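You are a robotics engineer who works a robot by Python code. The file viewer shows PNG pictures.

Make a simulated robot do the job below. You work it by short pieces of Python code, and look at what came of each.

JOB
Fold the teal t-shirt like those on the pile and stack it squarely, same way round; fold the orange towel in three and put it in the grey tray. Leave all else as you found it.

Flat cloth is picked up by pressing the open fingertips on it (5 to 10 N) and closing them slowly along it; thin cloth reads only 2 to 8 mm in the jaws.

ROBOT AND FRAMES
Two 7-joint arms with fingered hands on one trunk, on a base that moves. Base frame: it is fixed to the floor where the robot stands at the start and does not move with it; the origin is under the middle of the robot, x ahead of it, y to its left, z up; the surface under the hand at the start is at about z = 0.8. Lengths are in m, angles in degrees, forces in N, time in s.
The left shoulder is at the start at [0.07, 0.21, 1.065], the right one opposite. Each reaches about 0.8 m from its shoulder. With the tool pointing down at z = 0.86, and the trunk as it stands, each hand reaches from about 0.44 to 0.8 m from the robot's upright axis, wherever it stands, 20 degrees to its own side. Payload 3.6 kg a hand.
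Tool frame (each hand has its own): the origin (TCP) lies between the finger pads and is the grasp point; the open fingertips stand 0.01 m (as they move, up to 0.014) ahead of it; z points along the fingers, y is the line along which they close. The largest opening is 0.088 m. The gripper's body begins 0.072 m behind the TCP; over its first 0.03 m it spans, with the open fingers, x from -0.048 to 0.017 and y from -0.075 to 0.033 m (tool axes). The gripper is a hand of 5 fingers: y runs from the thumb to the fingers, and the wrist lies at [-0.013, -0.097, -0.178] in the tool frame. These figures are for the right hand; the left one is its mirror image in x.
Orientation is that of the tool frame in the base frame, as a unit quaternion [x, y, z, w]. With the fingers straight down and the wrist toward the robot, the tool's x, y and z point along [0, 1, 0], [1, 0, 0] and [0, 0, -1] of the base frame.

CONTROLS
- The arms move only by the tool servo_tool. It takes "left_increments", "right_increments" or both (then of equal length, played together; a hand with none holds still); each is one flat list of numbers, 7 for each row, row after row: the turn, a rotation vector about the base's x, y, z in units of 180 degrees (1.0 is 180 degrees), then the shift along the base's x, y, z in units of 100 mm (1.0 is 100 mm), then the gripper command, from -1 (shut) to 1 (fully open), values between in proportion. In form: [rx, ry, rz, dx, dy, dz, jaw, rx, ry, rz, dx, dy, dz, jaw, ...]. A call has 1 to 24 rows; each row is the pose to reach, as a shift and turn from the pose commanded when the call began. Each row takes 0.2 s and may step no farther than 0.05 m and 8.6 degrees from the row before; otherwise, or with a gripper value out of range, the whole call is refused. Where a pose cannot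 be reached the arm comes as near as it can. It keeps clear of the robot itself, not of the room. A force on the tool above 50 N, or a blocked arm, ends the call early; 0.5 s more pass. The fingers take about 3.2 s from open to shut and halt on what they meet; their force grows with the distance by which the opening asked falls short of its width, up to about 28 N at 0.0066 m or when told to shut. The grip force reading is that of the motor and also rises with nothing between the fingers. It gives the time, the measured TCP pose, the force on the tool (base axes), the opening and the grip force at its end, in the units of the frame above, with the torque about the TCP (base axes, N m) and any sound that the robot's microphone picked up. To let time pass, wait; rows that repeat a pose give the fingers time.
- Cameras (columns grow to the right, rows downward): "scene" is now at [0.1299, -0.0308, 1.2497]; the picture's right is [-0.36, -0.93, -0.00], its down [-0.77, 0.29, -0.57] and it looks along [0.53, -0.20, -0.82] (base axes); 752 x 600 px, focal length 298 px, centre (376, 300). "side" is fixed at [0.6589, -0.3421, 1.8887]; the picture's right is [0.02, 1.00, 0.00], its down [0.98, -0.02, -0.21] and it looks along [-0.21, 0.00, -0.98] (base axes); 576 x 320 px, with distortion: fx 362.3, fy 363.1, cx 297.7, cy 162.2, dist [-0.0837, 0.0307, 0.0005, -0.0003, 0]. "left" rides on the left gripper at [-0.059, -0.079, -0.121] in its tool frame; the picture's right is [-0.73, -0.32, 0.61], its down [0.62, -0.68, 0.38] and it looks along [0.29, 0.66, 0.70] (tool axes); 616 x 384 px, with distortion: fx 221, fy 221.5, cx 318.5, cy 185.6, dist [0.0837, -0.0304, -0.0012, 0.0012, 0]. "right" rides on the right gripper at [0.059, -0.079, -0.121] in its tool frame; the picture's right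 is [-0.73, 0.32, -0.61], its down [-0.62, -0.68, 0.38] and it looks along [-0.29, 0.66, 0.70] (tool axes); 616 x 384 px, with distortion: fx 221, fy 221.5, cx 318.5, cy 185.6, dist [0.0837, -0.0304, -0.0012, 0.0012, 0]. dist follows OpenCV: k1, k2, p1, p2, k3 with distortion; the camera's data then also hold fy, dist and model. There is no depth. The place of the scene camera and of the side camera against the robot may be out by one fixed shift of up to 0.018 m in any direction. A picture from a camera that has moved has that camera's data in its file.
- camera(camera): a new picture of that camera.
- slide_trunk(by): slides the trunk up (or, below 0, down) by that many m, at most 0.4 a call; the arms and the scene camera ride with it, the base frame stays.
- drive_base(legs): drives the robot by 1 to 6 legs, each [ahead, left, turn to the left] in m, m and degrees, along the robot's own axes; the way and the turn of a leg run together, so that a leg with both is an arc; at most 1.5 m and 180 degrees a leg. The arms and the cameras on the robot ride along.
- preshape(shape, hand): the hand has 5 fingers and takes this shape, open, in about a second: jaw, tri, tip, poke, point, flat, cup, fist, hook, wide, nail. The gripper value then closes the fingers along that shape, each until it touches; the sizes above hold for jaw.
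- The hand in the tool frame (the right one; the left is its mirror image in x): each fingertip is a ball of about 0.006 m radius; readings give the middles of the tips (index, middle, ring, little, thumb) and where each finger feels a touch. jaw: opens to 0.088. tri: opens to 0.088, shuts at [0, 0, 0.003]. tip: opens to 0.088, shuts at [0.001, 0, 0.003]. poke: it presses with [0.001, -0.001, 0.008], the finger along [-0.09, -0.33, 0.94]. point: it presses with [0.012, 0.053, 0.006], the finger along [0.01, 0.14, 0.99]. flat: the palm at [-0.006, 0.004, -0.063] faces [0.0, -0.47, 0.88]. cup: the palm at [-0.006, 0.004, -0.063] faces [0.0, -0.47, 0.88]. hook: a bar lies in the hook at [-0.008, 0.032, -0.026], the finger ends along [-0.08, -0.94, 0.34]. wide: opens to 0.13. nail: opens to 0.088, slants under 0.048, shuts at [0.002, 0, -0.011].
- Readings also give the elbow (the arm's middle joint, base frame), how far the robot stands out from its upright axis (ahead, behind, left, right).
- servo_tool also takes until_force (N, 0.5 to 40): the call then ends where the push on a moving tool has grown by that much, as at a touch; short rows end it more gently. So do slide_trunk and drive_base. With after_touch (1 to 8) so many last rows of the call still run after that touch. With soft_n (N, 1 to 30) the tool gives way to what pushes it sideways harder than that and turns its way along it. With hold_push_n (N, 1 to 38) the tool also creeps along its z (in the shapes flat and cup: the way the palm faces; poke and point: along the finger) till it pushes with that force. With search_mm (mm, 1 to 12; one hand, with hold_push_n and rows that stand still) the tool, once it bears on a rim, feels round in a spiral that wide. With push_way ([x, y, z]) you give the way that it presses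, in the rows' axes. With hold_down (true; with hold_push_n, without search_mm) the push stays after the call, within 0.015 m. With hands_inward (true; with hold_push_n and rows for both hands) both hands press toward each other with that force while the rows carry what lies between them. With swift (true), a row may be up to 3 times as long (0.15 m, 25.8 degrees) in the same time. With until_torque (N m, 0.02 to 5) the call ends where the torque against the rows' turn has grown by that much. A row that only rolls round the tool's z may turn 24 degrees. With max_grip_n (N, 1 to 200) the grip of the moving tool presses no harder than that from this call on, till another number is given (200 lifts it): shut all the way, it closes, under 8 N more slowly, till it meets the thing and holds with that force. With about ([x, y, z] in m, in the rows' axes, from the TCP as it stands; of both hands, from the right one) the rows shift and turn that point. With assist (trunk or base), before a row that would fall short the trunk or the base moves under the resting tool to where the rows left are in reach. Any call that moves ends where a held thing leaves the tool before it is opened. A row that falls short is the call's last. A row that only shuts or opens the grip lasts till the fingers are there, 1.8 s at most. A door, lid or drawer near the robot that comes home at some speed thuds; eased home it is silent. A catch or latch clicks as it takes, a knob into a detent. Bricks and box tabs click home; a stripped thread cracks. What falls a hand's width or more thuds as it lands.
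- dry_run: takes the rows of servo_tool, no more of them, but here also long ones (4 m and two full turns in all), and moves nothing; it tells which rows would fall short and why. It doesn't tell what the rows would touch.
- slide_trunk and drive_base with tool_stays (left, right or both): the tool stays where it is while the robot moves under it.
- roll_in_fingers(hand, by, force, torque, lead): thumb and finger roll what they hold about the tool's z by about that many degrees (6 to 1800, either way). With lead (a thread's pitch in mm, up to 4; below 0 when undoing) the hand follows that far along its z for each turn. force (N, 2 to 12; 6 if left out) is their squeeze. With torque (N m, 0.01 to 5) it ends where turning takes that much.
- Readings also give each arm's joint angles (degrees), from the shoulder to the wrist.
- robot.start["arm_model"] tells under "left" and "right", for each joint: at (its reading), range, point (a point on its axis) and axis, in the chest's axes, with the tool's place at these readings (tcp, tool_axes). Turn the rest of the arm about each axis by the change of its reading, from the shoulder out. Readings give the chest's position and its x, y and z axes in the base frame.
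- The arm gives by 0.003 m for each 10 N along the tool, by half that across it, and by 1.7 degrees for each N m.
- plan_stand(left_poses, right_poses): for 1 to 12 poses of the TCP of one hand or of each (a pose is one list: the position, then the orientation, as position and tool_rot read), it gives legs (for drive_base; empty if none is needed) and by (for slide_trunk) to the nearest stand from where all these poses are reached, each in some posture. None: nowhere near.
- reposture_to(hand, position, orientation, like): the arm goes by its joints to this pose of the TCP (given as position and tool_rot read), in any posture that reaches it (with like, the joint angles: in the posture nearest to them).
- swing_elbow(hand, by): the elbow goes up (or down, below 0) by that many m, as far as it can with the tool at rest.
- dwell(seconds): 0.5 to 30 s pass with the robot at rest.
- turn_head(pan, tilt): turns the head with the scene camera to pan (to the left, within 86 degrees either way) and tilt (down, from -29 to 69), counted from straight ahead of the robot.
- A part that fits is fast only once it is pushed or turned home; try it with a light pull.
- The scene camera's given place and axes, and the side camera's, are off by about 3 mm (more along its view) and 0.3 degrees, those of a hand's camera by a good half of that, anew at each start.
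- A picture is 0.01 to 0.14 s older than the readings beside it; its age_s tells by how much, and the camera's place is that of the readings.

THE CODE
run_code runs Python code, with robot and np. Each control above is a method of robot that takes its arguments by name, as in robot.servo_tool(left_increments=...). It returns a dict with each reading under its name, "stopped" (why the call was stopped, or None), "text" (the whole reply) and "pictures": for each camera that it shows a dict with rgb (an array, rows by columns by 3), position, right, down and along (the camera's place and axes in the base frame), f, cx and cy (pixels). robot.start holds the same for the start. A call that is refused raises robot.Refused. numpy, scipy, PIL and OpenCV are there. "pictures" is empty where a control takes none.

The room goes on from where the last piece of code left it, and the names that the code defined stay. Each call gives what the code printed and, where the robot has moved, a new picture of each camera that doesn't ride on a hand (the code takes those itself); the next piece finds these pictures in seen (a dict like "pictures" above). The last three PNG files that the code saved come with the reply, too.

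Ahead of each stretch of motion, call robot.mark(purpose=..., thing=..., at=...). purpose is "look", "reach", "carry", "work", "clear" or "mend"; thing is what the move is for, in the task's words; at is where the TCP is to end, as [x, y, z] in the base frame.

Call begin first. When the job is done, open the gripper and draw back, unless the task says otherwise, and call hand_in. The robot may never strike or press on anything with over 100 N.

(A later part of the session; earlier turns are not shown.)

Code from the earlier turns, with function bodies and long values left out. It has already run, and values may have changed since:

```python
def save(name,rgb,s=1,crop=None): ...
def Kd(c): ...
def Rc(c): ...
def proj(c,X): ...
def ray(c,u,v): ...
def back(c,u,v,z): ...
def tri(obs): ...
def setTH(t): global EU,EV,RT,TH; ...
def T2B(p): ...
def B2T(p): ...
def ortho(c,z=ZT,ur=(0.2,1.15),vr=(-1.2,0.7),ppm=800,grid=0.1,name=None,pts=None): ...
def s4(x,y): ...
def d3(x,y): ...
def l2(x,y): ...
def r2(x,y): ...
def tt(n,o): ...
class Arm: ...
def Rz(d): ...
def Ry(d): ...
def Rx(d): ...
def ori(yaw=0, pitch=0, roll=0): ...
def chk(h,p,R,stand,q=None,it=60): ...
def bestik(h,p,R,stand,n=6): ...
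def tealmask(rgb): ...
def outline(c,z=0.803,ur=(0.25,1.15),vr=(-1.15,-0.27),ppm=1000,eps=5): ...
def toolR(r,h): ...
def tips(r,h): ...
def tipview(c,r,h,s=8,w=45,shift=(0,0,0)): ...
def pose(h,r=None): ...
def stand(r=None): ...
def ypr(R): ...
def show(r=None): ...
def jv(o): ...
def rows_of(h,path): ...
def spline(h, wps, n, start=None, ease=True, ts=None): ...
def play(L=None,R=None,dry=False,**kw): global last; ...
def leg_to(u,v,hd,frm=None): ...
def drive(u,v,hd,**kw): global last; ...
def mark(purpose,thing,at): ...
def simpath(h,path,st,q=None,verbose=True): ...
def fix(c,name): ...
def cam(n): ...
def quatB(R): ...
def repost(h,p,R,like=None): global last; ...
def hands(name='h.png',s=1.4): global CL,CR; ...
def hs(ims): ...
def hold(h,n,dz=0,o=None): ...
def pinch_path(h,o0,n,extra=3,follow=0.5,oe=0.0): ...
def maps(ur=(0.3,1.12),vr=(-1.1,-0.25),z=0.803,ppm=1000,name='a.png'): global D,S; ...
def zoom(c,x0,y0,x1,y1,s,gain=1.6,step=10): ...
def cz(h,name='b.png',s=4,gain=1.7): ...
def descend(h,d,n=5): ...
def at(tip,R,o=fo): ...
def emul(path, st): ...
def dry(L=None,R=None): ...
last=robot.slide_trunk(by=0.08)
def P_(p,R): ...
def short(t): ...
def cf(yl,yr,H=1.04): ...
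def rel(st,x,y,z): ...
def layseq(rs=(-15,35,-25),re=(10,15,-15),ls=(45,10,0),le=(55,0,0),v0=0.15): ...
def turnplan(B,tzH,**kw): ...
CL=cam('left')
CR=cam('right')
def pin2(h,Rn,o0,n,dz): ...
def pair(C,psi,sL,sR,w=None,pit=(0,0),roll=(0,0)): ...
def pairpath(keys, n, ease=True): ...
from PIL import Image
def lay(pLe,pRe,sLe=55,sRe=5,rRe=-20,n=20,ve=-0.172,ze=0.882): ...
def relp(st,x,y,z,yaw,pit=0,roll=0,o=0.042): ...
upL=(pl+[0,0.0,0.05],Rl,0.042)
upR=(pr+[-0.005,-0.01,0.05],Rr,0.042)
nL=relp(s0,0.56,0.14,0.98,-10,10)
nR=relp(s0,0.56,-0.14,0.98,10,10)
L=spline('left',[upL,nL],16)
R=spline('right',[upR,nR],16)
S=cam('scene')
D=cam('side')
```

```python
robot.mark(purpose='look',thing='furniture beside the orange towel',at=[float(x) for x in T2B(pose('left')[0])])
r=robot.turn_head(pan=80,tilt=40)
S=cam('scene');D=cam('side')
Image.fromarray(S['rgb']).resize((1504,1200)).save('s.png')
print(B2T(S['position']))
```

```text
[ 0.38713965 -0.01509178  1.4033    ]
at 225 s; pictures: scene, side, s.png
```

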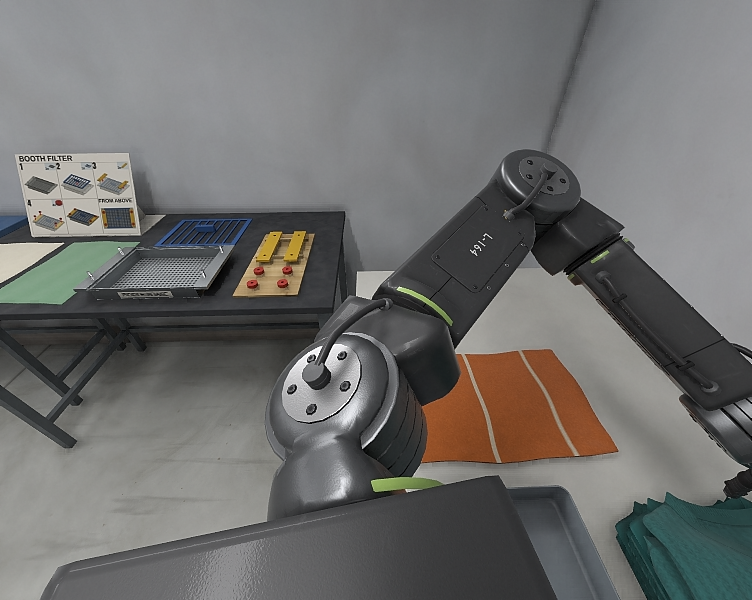

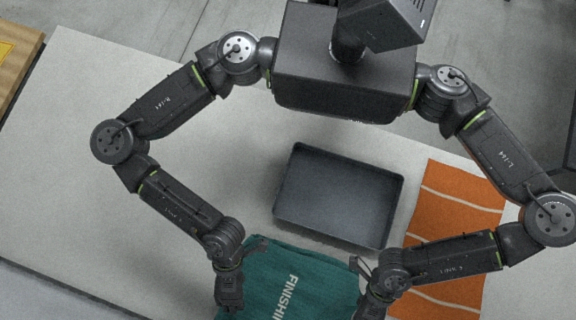

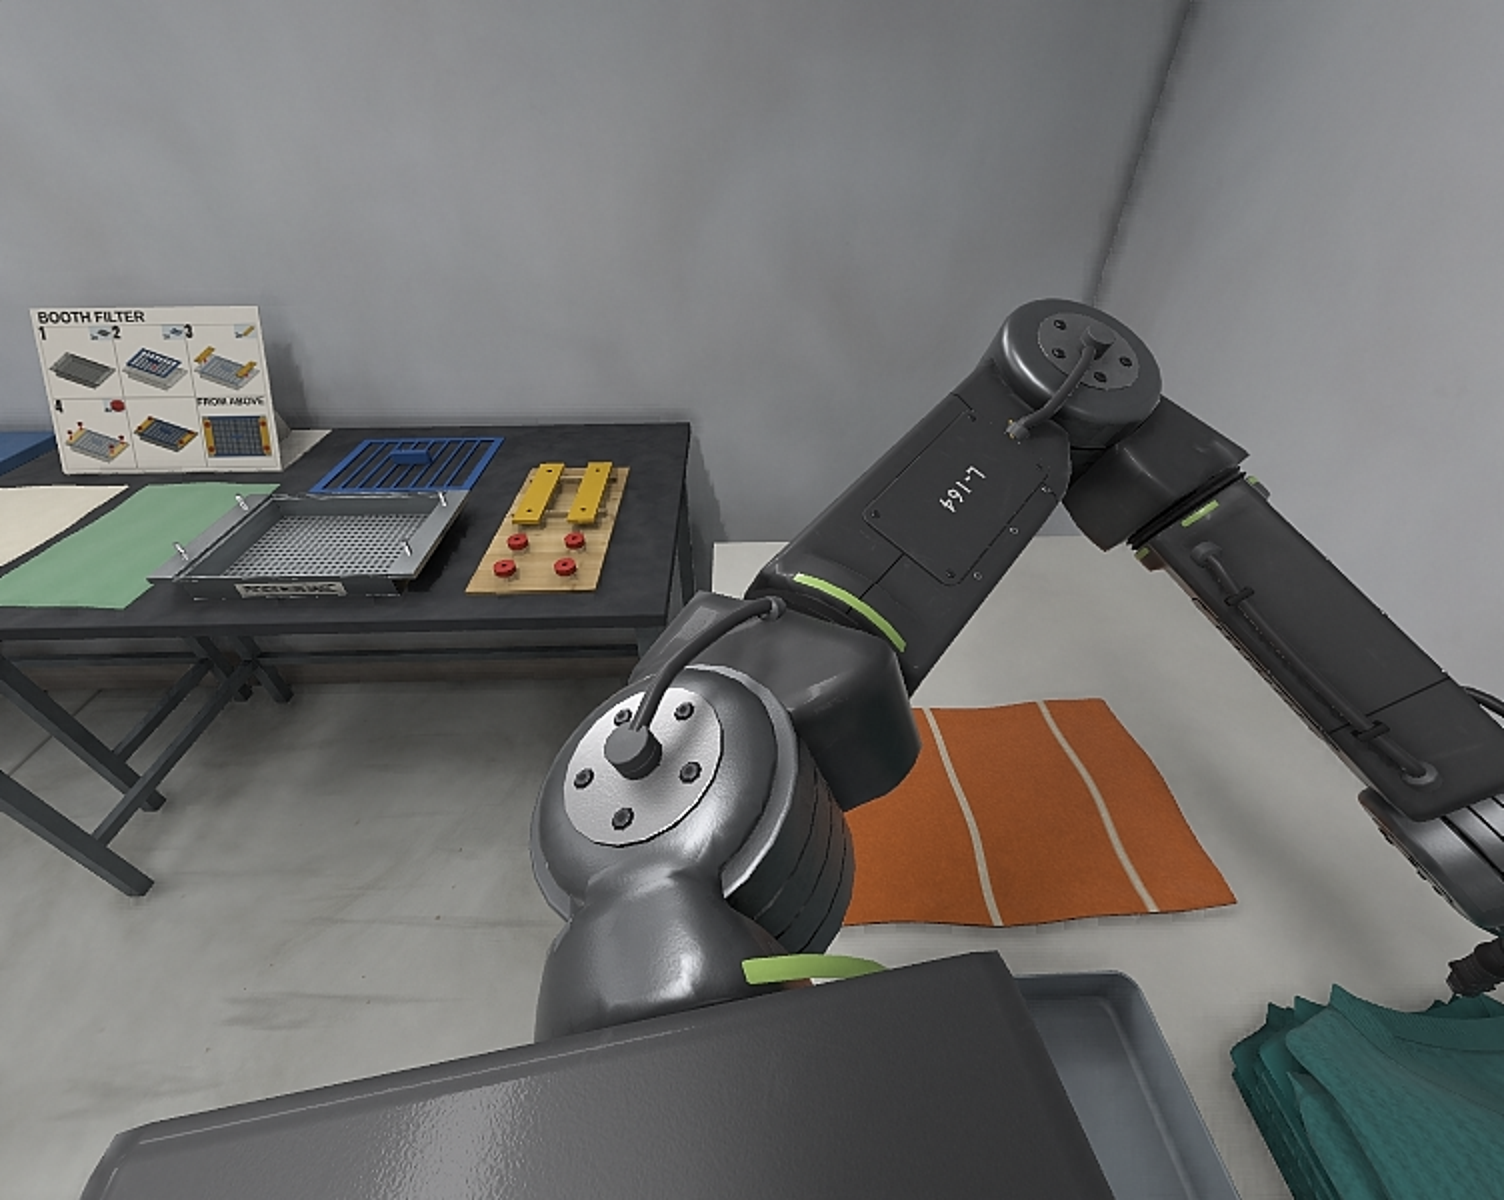

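```python
Image.fromarray(hs([zoom(D,500,40,576,220,5),zoom(S,260,190,400,370,5)]).astype(np.uint8)).save('z.png')
tt('bench corner',[(S,333,308),(D,564,167)])
for z in (0.75,0.8,0.85,0.9):
    print(z,[B2T(back(S,*p,z)).round(3) for p in [(333,308),(0,316),(344,212)]])
print('feet',B2T(back(S,70,447,0)).round(3),B2T(back(S,77,404,0)).round(3))
print('towel',[B2T(back(S,*p,0.803)).round(3) for p in [(552,349),(619,452)]])
SL=S
```

```text
bench corner [0.2852 0.6032 0.8586] [0.0005 0.0005]
0.75 [array([0.264, 0.727, 0.75 ]), array([-0.805,  0.722,  0.75 ]), array([0.26 , 1.489, 0.75 ])]
0.8 [array([0.274, 0.67 , 0.8  ]), array([-0.714,  0.666,  0.8  ]), array([0.27 , 1.374, 0.8  ])]
0.85 [array([0.283, 0.614, 0.85 ]), array([-0.622,  0.61 ,  0.85 ]), array([0.279, 1.259, 0.85 ])]
0.9 [array([0.293, 0.557, 0.9  ]), array([-0.531,  0.553,  0.9  ]), array([0.289, 1.144, 0.9  ])]
feet [-1.014  0.646  0.   ] [-1.143  0.868  0.   ]
towel [array([0.86 , 0.487, 0.803]), array([0.865, 0.226, 0.803])]
at 225 s; pictures: z.png
```

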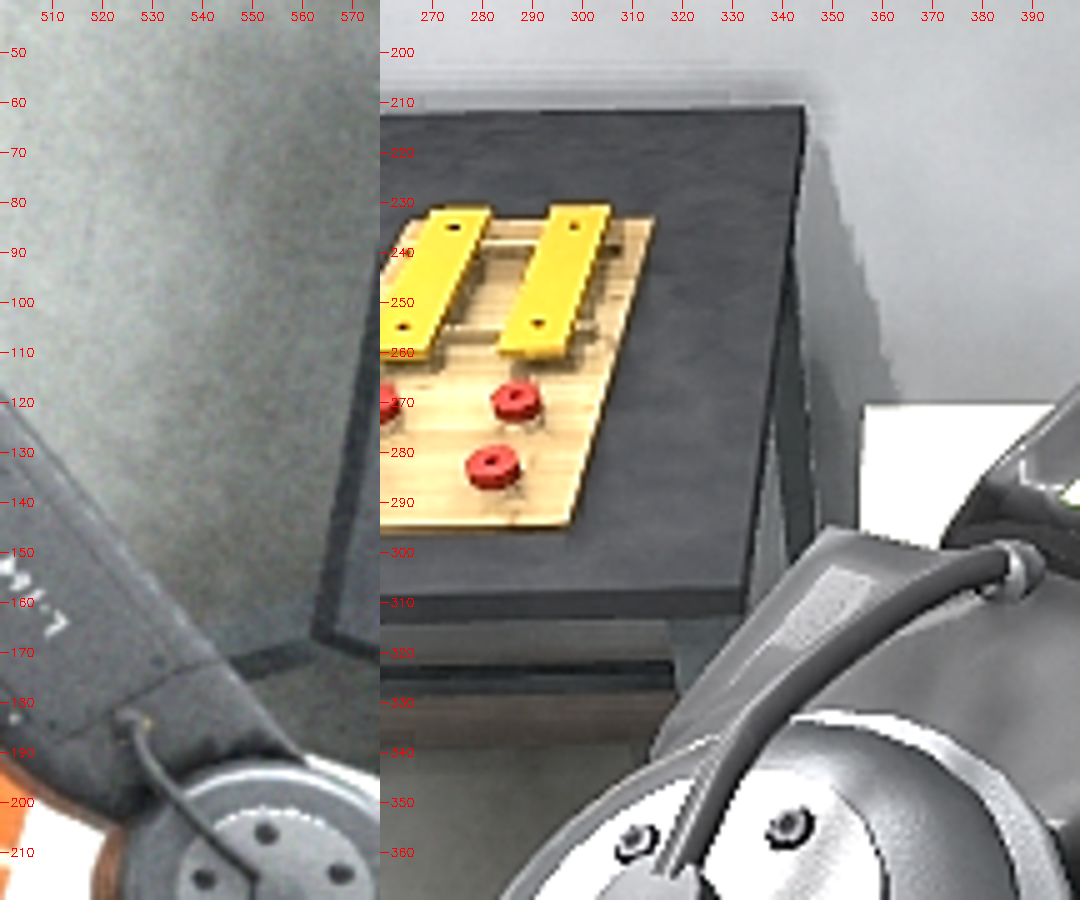

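```python
mark('reach','orange towel',[0.83,0.45,0.812])
robot.turn_head(pan=0,tilt=55)
drive(0.12,0.32,0)
hands()
maps((0.3,0.95),(0.1,0.6),0.803,1600)
```

```text
t 230.4 stopped: None stand [0.118 0.324 0.57  0.129]
  left [0.676  0.4646 0.9797] [-9.4  9.9 -0.3] F [-0.4  0.5 -0.2] open 0.0396 grip 0.0 q [ 110   44 -125  115   41  -49   87] elb [0.41 0.73 1.26]
  right [0.6785 0.1847 0.9796] [10.6  9.6  0.1] F [0.1 1.  0. ] open 0.0403 grip 0.1 q [ 82  50 -91 115  40 -62  68] elb [ 0.41 -0.1   1.16]
at 230 s; pictures: scene, side, h.png, a.png
```

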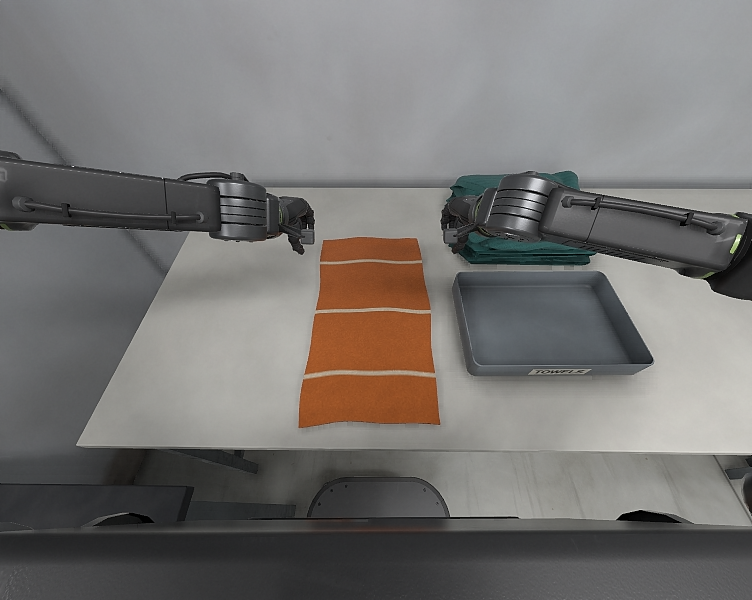

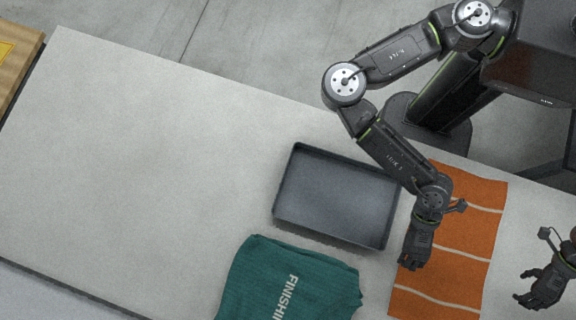

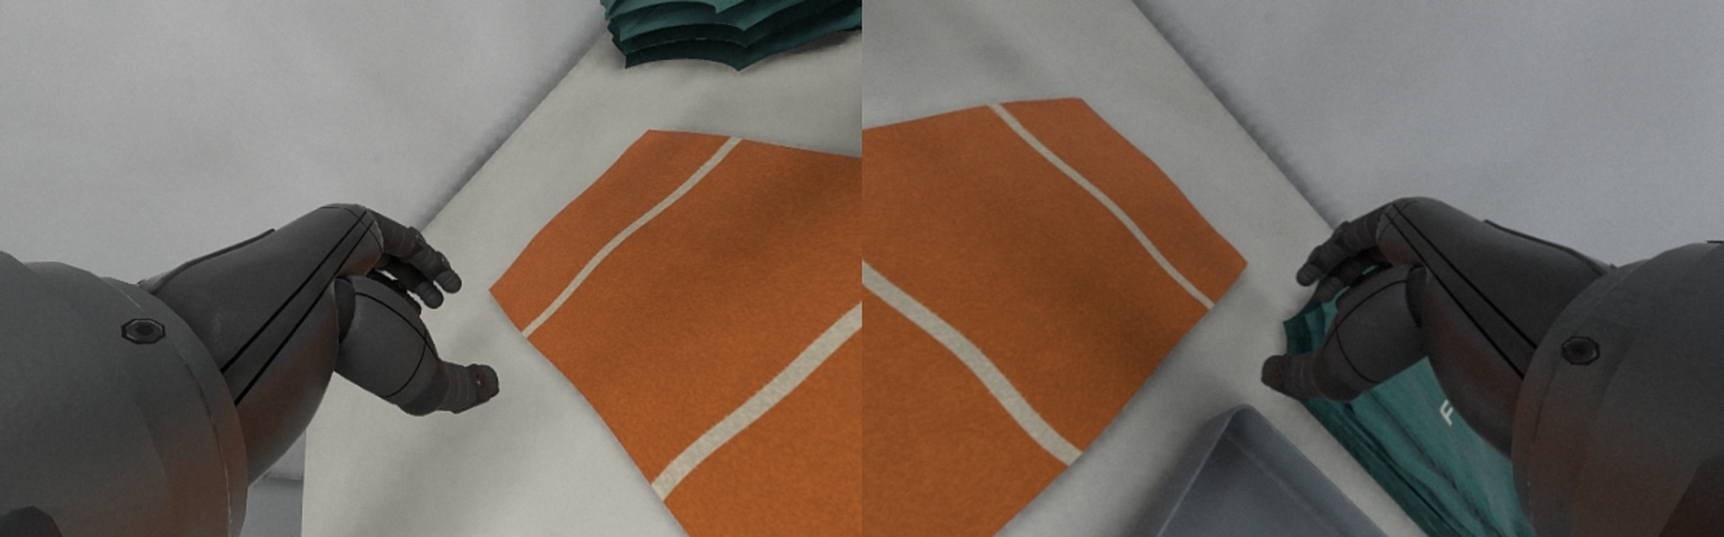

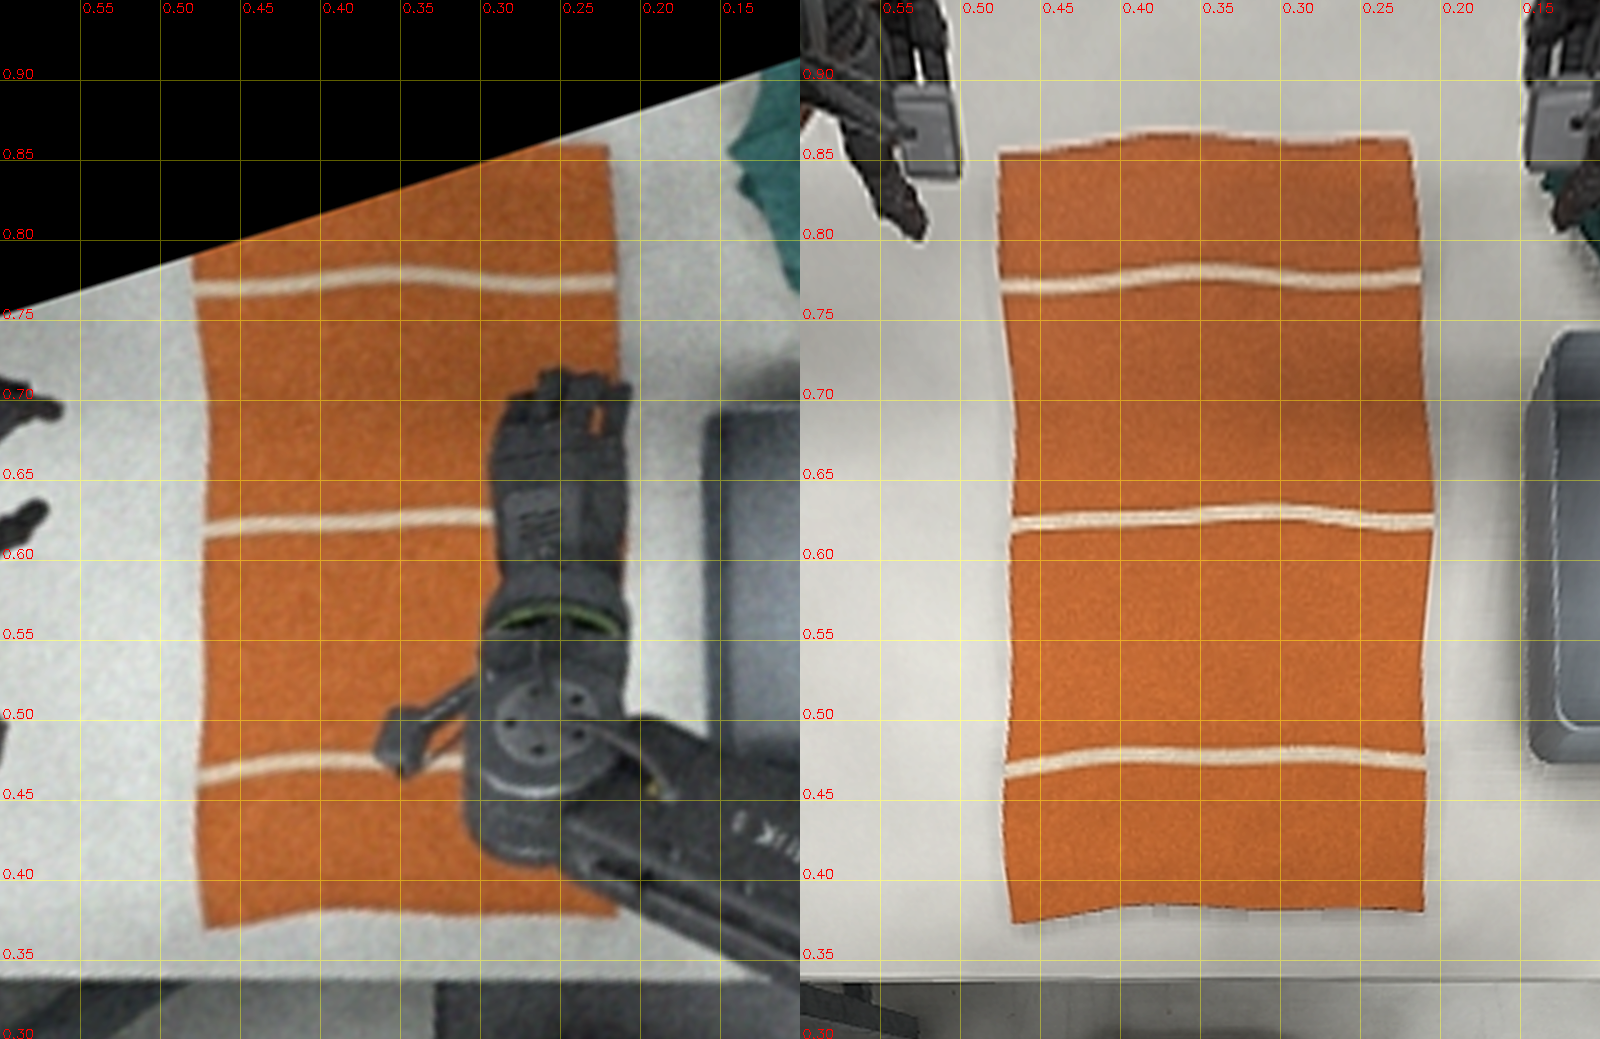

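```python
tt('far left',[(CL,349.5,207),(CR,157,70)])
tt('far right',[(CL,463.5,93),(CR,275,188)])
for c,n,ps in [(CL,'CL',[(349.5,207),(463.5,93)]),(CR,'CR',[(157,70),(275,188)]),(S,'S',[(323,240),(417,238)])]:
    print(n,[B2T(back(c,*p,0.804)).round(4) for p in ps])
Image.fromarray(np.clip(hs([ortho(c,0.804,(0.70,0.92),(0.17,0.53),2600,0.02) for c in (CL,CR)])*1.3,0,255).astype(np.uint8)).save('a.png')
print({k:last[k] for k in last if 'fingertips' in k})
```

```text
far left [0.8642 0.4775 0.7947] [0.0032 0.0032]
far right [0.8656 0.2161 0.7965] [0.0022 0.0022]
CL [array([0.8505, 0.4755, 0.804 ]), array([0.8548, 0.2226, 0.804 ])]
CR [array([0.8593, 0.4712, 0.804 ]), array([0.8611, 0.2162, 0.804 ])]
S [array([0.8516, 0.4743, 0.804 ]), array([0.861 , 0.2178, 0.804 ])]
{'left_fingertips': [[-0.005, 0.0275, 0.0037], [0.0092, 0.0269, 0.0041], [0.0231, 0.0272, 0.0002], [0.036, 0.0288, -0.0111], [-0.0002, -0.027, 0.0027]], 'right_fingertips': [[0.0052, 0.0268, 0.0042], [-0.0099, 0.0259, 0.0033], [-0.0234, 0.0262, 0.0003], [-0.0359, 0.029, -0.01], [-0.0001, -0.027, 0.0033]]}
at 230 s; pictures: a.png
```

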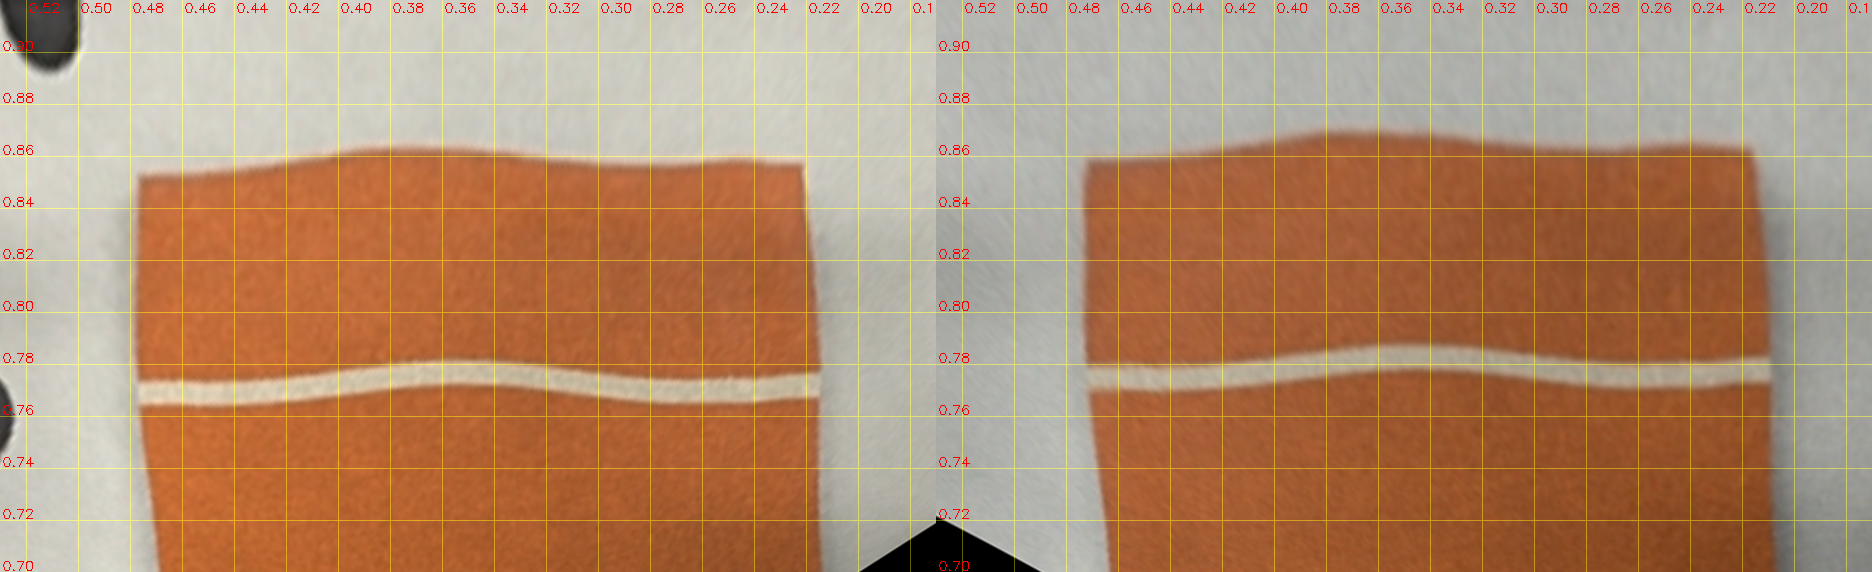

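```python
gL=np.array([0.822,0.445,0.822]);gR=np.array([0.827,0.248,0.822]);R1=ori(0,1.0)
mark('reach','orange towel',gL)
L=spline('left',[(gL+[-0.025,0.002,0.045],ori(-2,3),0.042),(gL,R1,0.042)],9)
R=spline('right',[(gR+[-0.025,-0.006,0.045],ori(2,3),0.042),(gR,R1,0.042)],9)
t=dry(L,R);print(t)
if 'every row is in reach' in t:
    play(L,R); hands()
    tl=B2T(tips(last,'left'));tr=B2T(tips(last,'right'));print(tl.round(4),tr.round(4))
    Image.fromarray(np.clip(hs([ortho(CL,0.803,(0.74,0.90),(0.36,0.52),5000,0.02,pts=tl),ortho(CR,0.803,(0.74,0.90),(0.17,0.33),5000,0.02,pts=tr)])*1.3,0,255).astype(np.uint8)).save('a.png')
```

```text
every row is in reach
t 233.9 stopped: None stand [0.118 0.324 0.57  0.13 ]
  left [0.8216 0.4469 0.8216] [-0.   0.9  0.1] F [-0.4 -0.3 -0.1] open 0.0396 grip 0.1 q [  81   12 -120   47   70  -33   58] elb [0.48 0.57 1.13]
  right [0.8264 0.2496 0.8223] [-0.   1.1  0.1] F [-0.2  0.5  0.1] open 0.0403 grip 0.0 q [ 71   8 -92  40  50 -44  52] elb [0.48 0.1  1.09]
[[0.8492 0.4419 0.8183]
 [0.8485 0.4559 0.8191]
 [0.8488 0.47   0.8219]
 [0.8503 0.4829 0.8332]
 [0.7947 0.4467 0.8185]] [[0.8533 0.2548 0.8186]
 [0.8524 0.2397 0.8195]
 [0.8526 0.2261 0.8224]
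 [0.8552 0.2136 0.8328]
 [0.7995 0.2495 0.8185]]
at 234 s; pictures: scene, side, h.png, a.png
```

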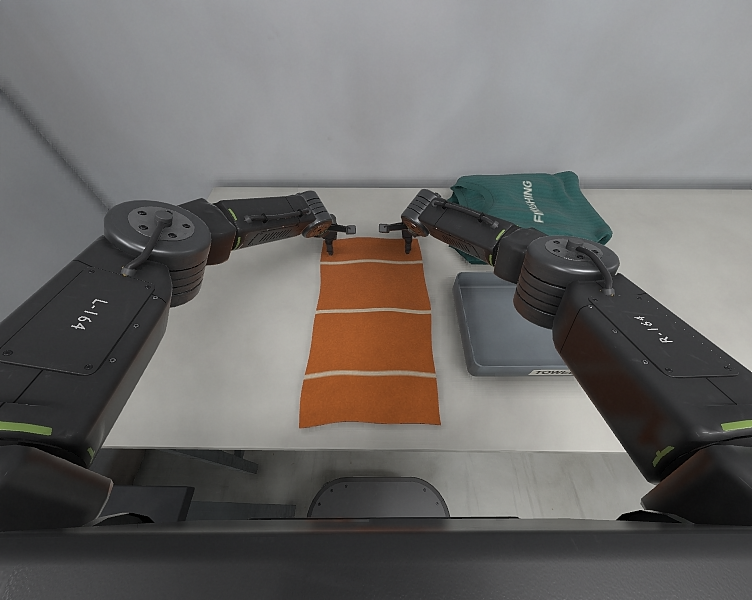

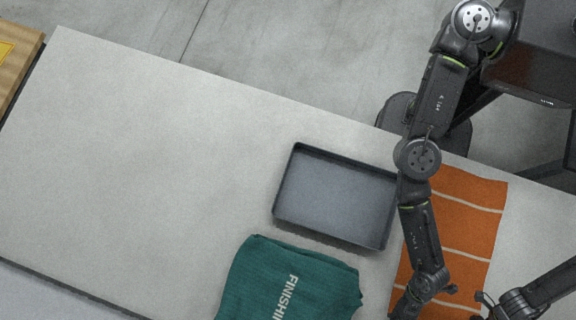

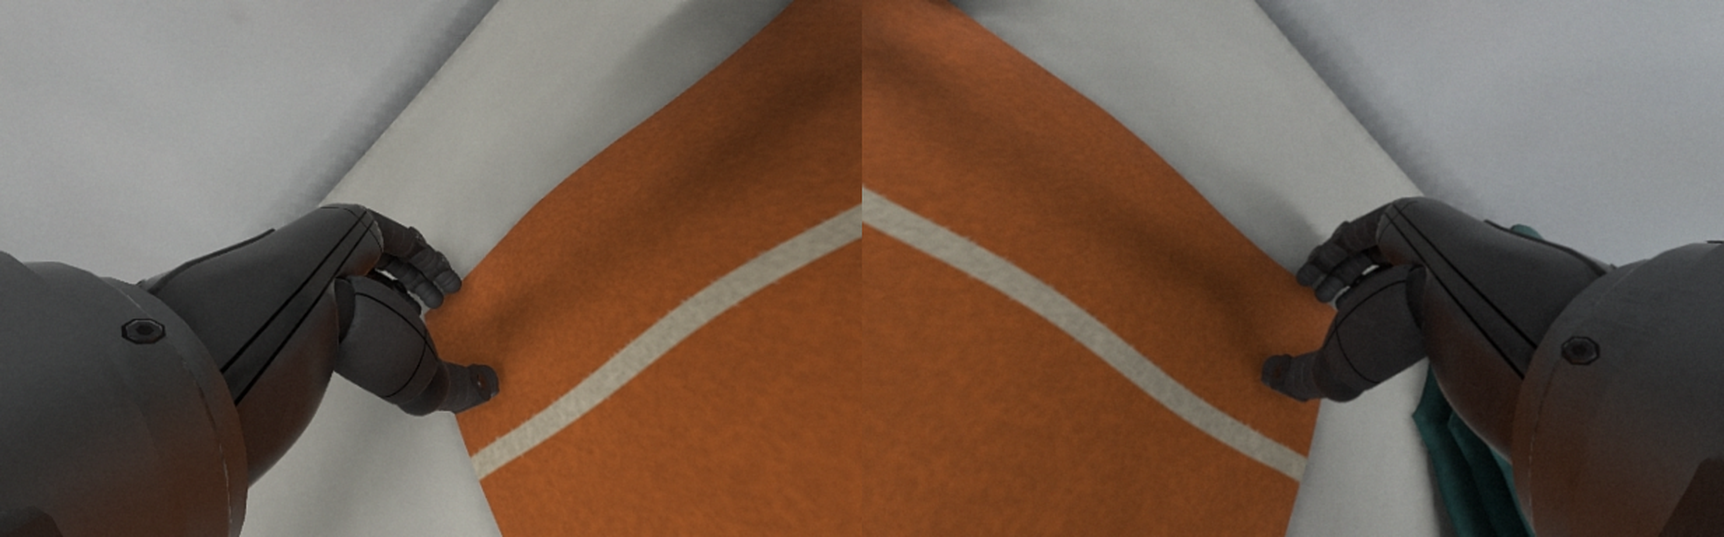

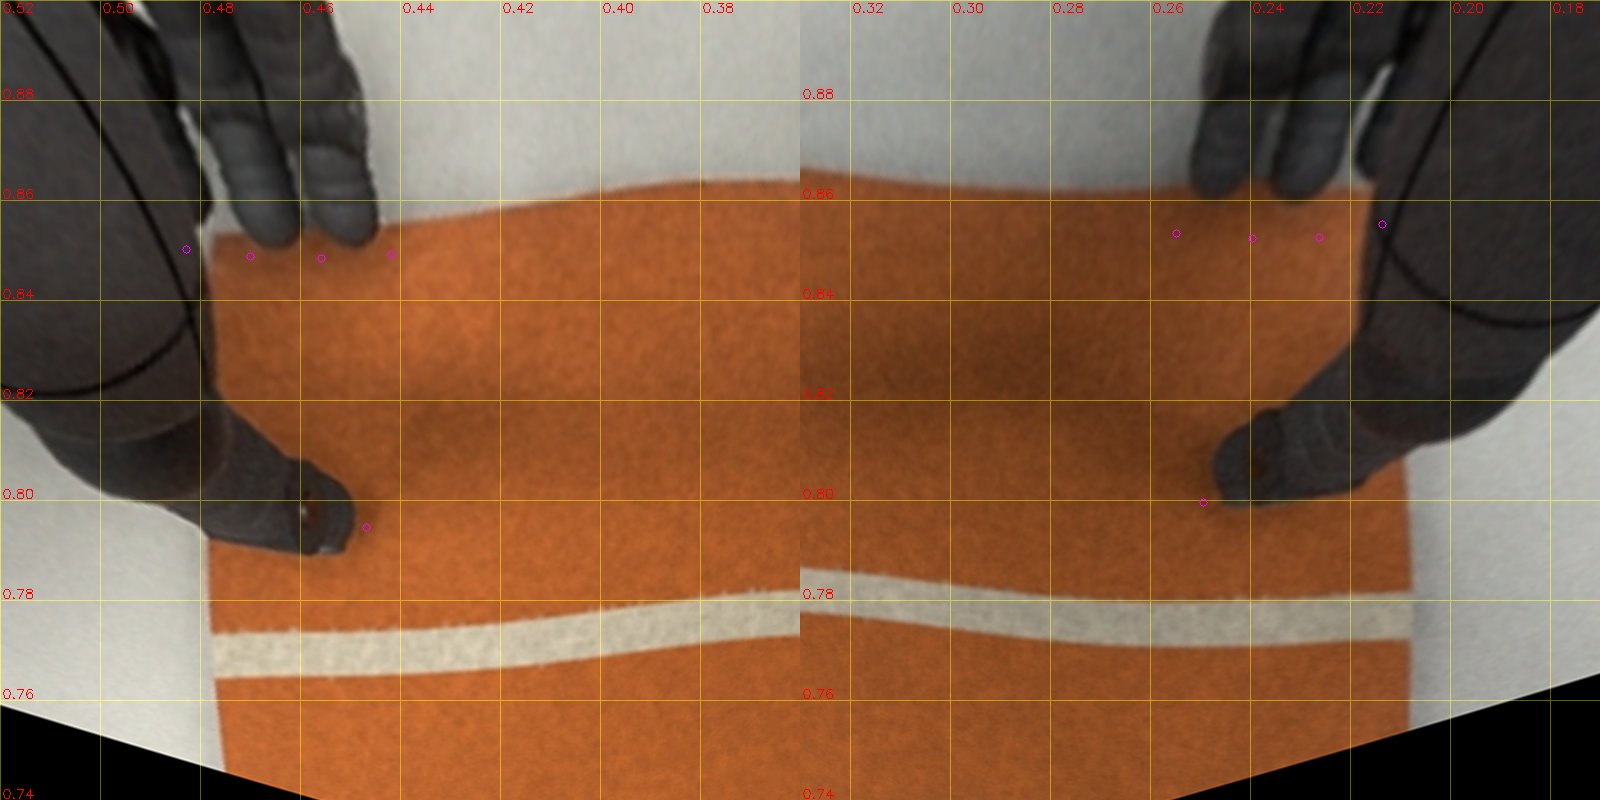

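```python
play(descend('left',[-0.001,-0.001,-0.009]),descend('right',[0,0,-0.0095]),hold_push_n=7)
zl,zr=pose('left')[0][2],pose('right')[0][2]
if max(zl,zr)<0.8165:
    play(pinch_path('left',0.042,11,3,-0.2),pinch_path('right',0.042,11,3,-0.2),hold_push_n=7,max_grip_n=14)
hands()
maps((0.3,0.95),(0.1,0.6),0.803,1600)
```

```text
t 235.6 stopped: None stand [0.118 0.324 0.57  0.13 ]
  left [0.8207 0.4459 0.8122] [-0.   0.9  0.1] F [0.2 0.2 8. ] open 0.042 grip 0.1 q [  79   11 -119   43   70  -33   56] elb [0.48 0.57 1.12]
  right [0.8261 0.2496 0.8122] [-0.   1.1  0.1] F [ 1.2 -0.1  9.2] open 0.0417 grip 0.0 q [ 70   6 -91  36  51 -42  50] elb [0.48 0.11 1.09]
t 240.0 stopped: None stand [0.118 0.324 0.57  0.13 ]
  left [0.8141 0.4453 0.8117] [-0.   1.2  0.1] F [1.5 0.1 7. ] open 0.011 grip 14.1 q [  80   12 -120   48   66  -33   62] elb [0.48 0.58 1.13]
  right [0.8189 0.2495 0.812 ] [-0.1  1.3  0.2] F [1.  0.2 6.4] open 0.0121 grip 13.9 q [ 69   8 -92  42  48 -44  54] elb [0.48 0.1  1.08]
at 240 s; pictures: scene, side, h.png, a.png
```

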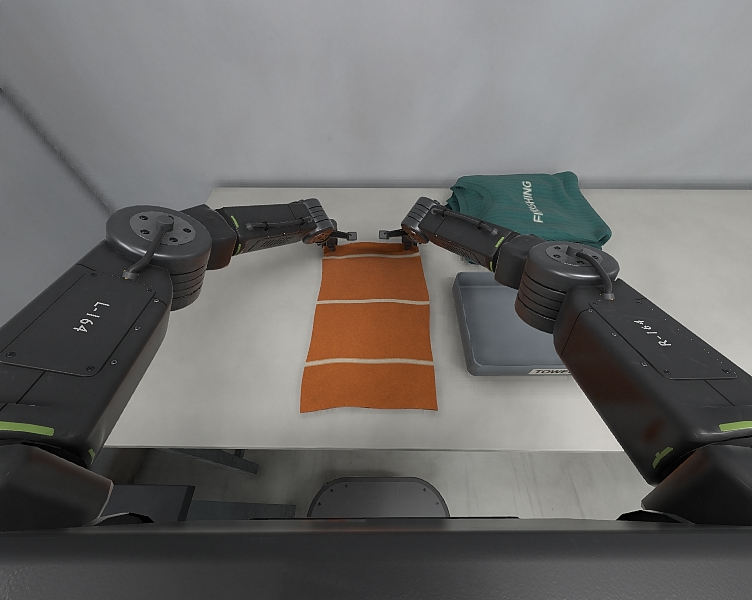

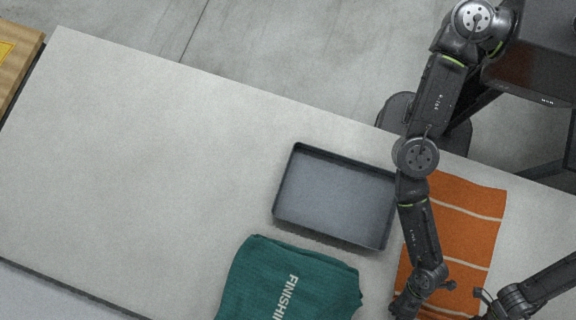

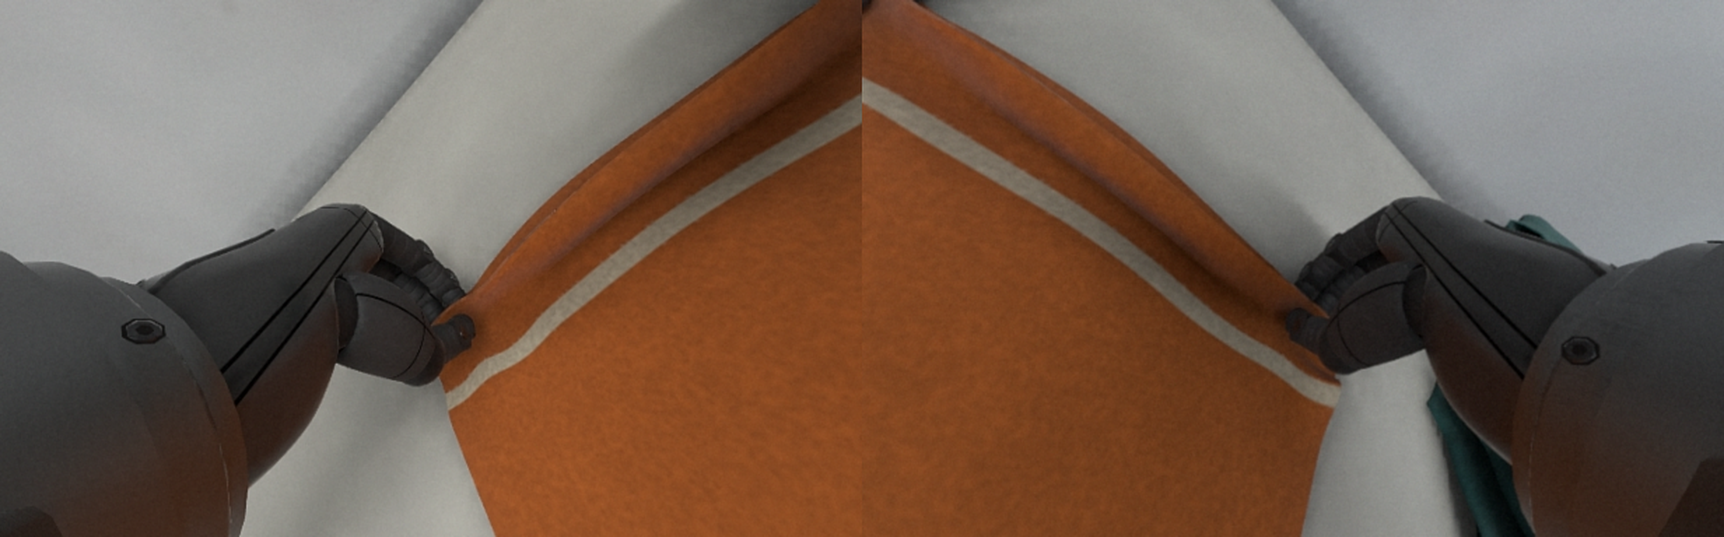

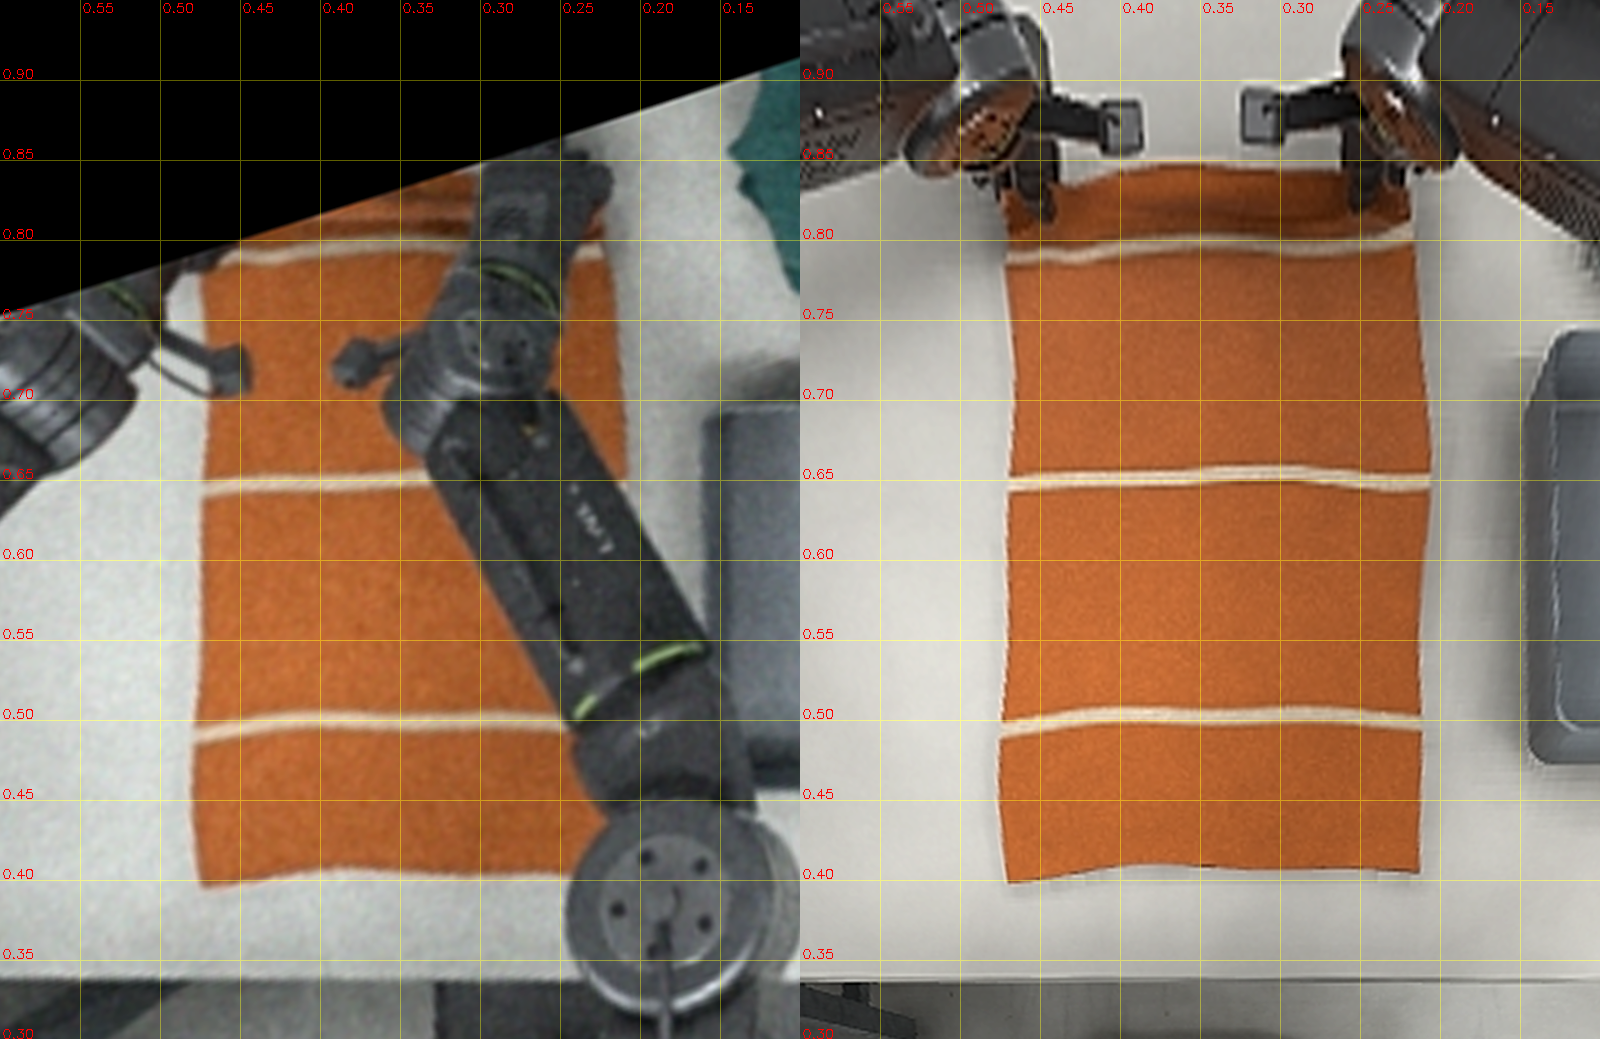

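```python
def foldpath(h,ue,dv,n=12,pe=25,ze=0.832,zt=0.884):
    p,R=pose(h);u0,v0=p[:2];d=ue-u0
    w=[(0.10,0.36,3),(0.27,0.76,8),(0.5,1.0,14),(0.78,0.80,21)]
    wp=[(np.array([u0+d*f,v0+dv*f,p[2]+(zt-p[2])*g]),ori(0,pt*pe/25),0.0) for f,g,pt in w]+[(np.array([ue,v0+dv,ze]),ori(0,pe),0.0)]
    return spline(h,wp,n)
L=foldpath('left',0.666,-0.004);R=foldpath('right',0.672,-0.006)
mark('work','orange towel',L[-1][0])
t=dry(L,R);print(t)
if 'every row is in reach' in t:
    play(L,R); hands()
    maps((0.35,0.85),(0.12,0.58),0.808,2000)
```

```text
every row is in reach
t 243.8 stopped: None stand [0.118 0.324 0.57  0.13 ]
  left [0.6645 0.4407 0.8285] [ 0.2 24.8 -0. ] F [ 0.1 -0.8 -0.7] open 0.0104 grip 14.1 q [  78   34 -123  106   -4  -69  118] elb [0.44 0.68 1.12]
  right [0.6722 0.2433 0.828 ] [ 0.  24.5 -0.2] F [0.3 1.1 0.7] open 0.0098 grip 14.4 q [  60   33 -100  103   -7  -71  100] elb [ 0.42 -0.03  1.06]
at 244 s; pictures: scene, side, h.png, a.png
```

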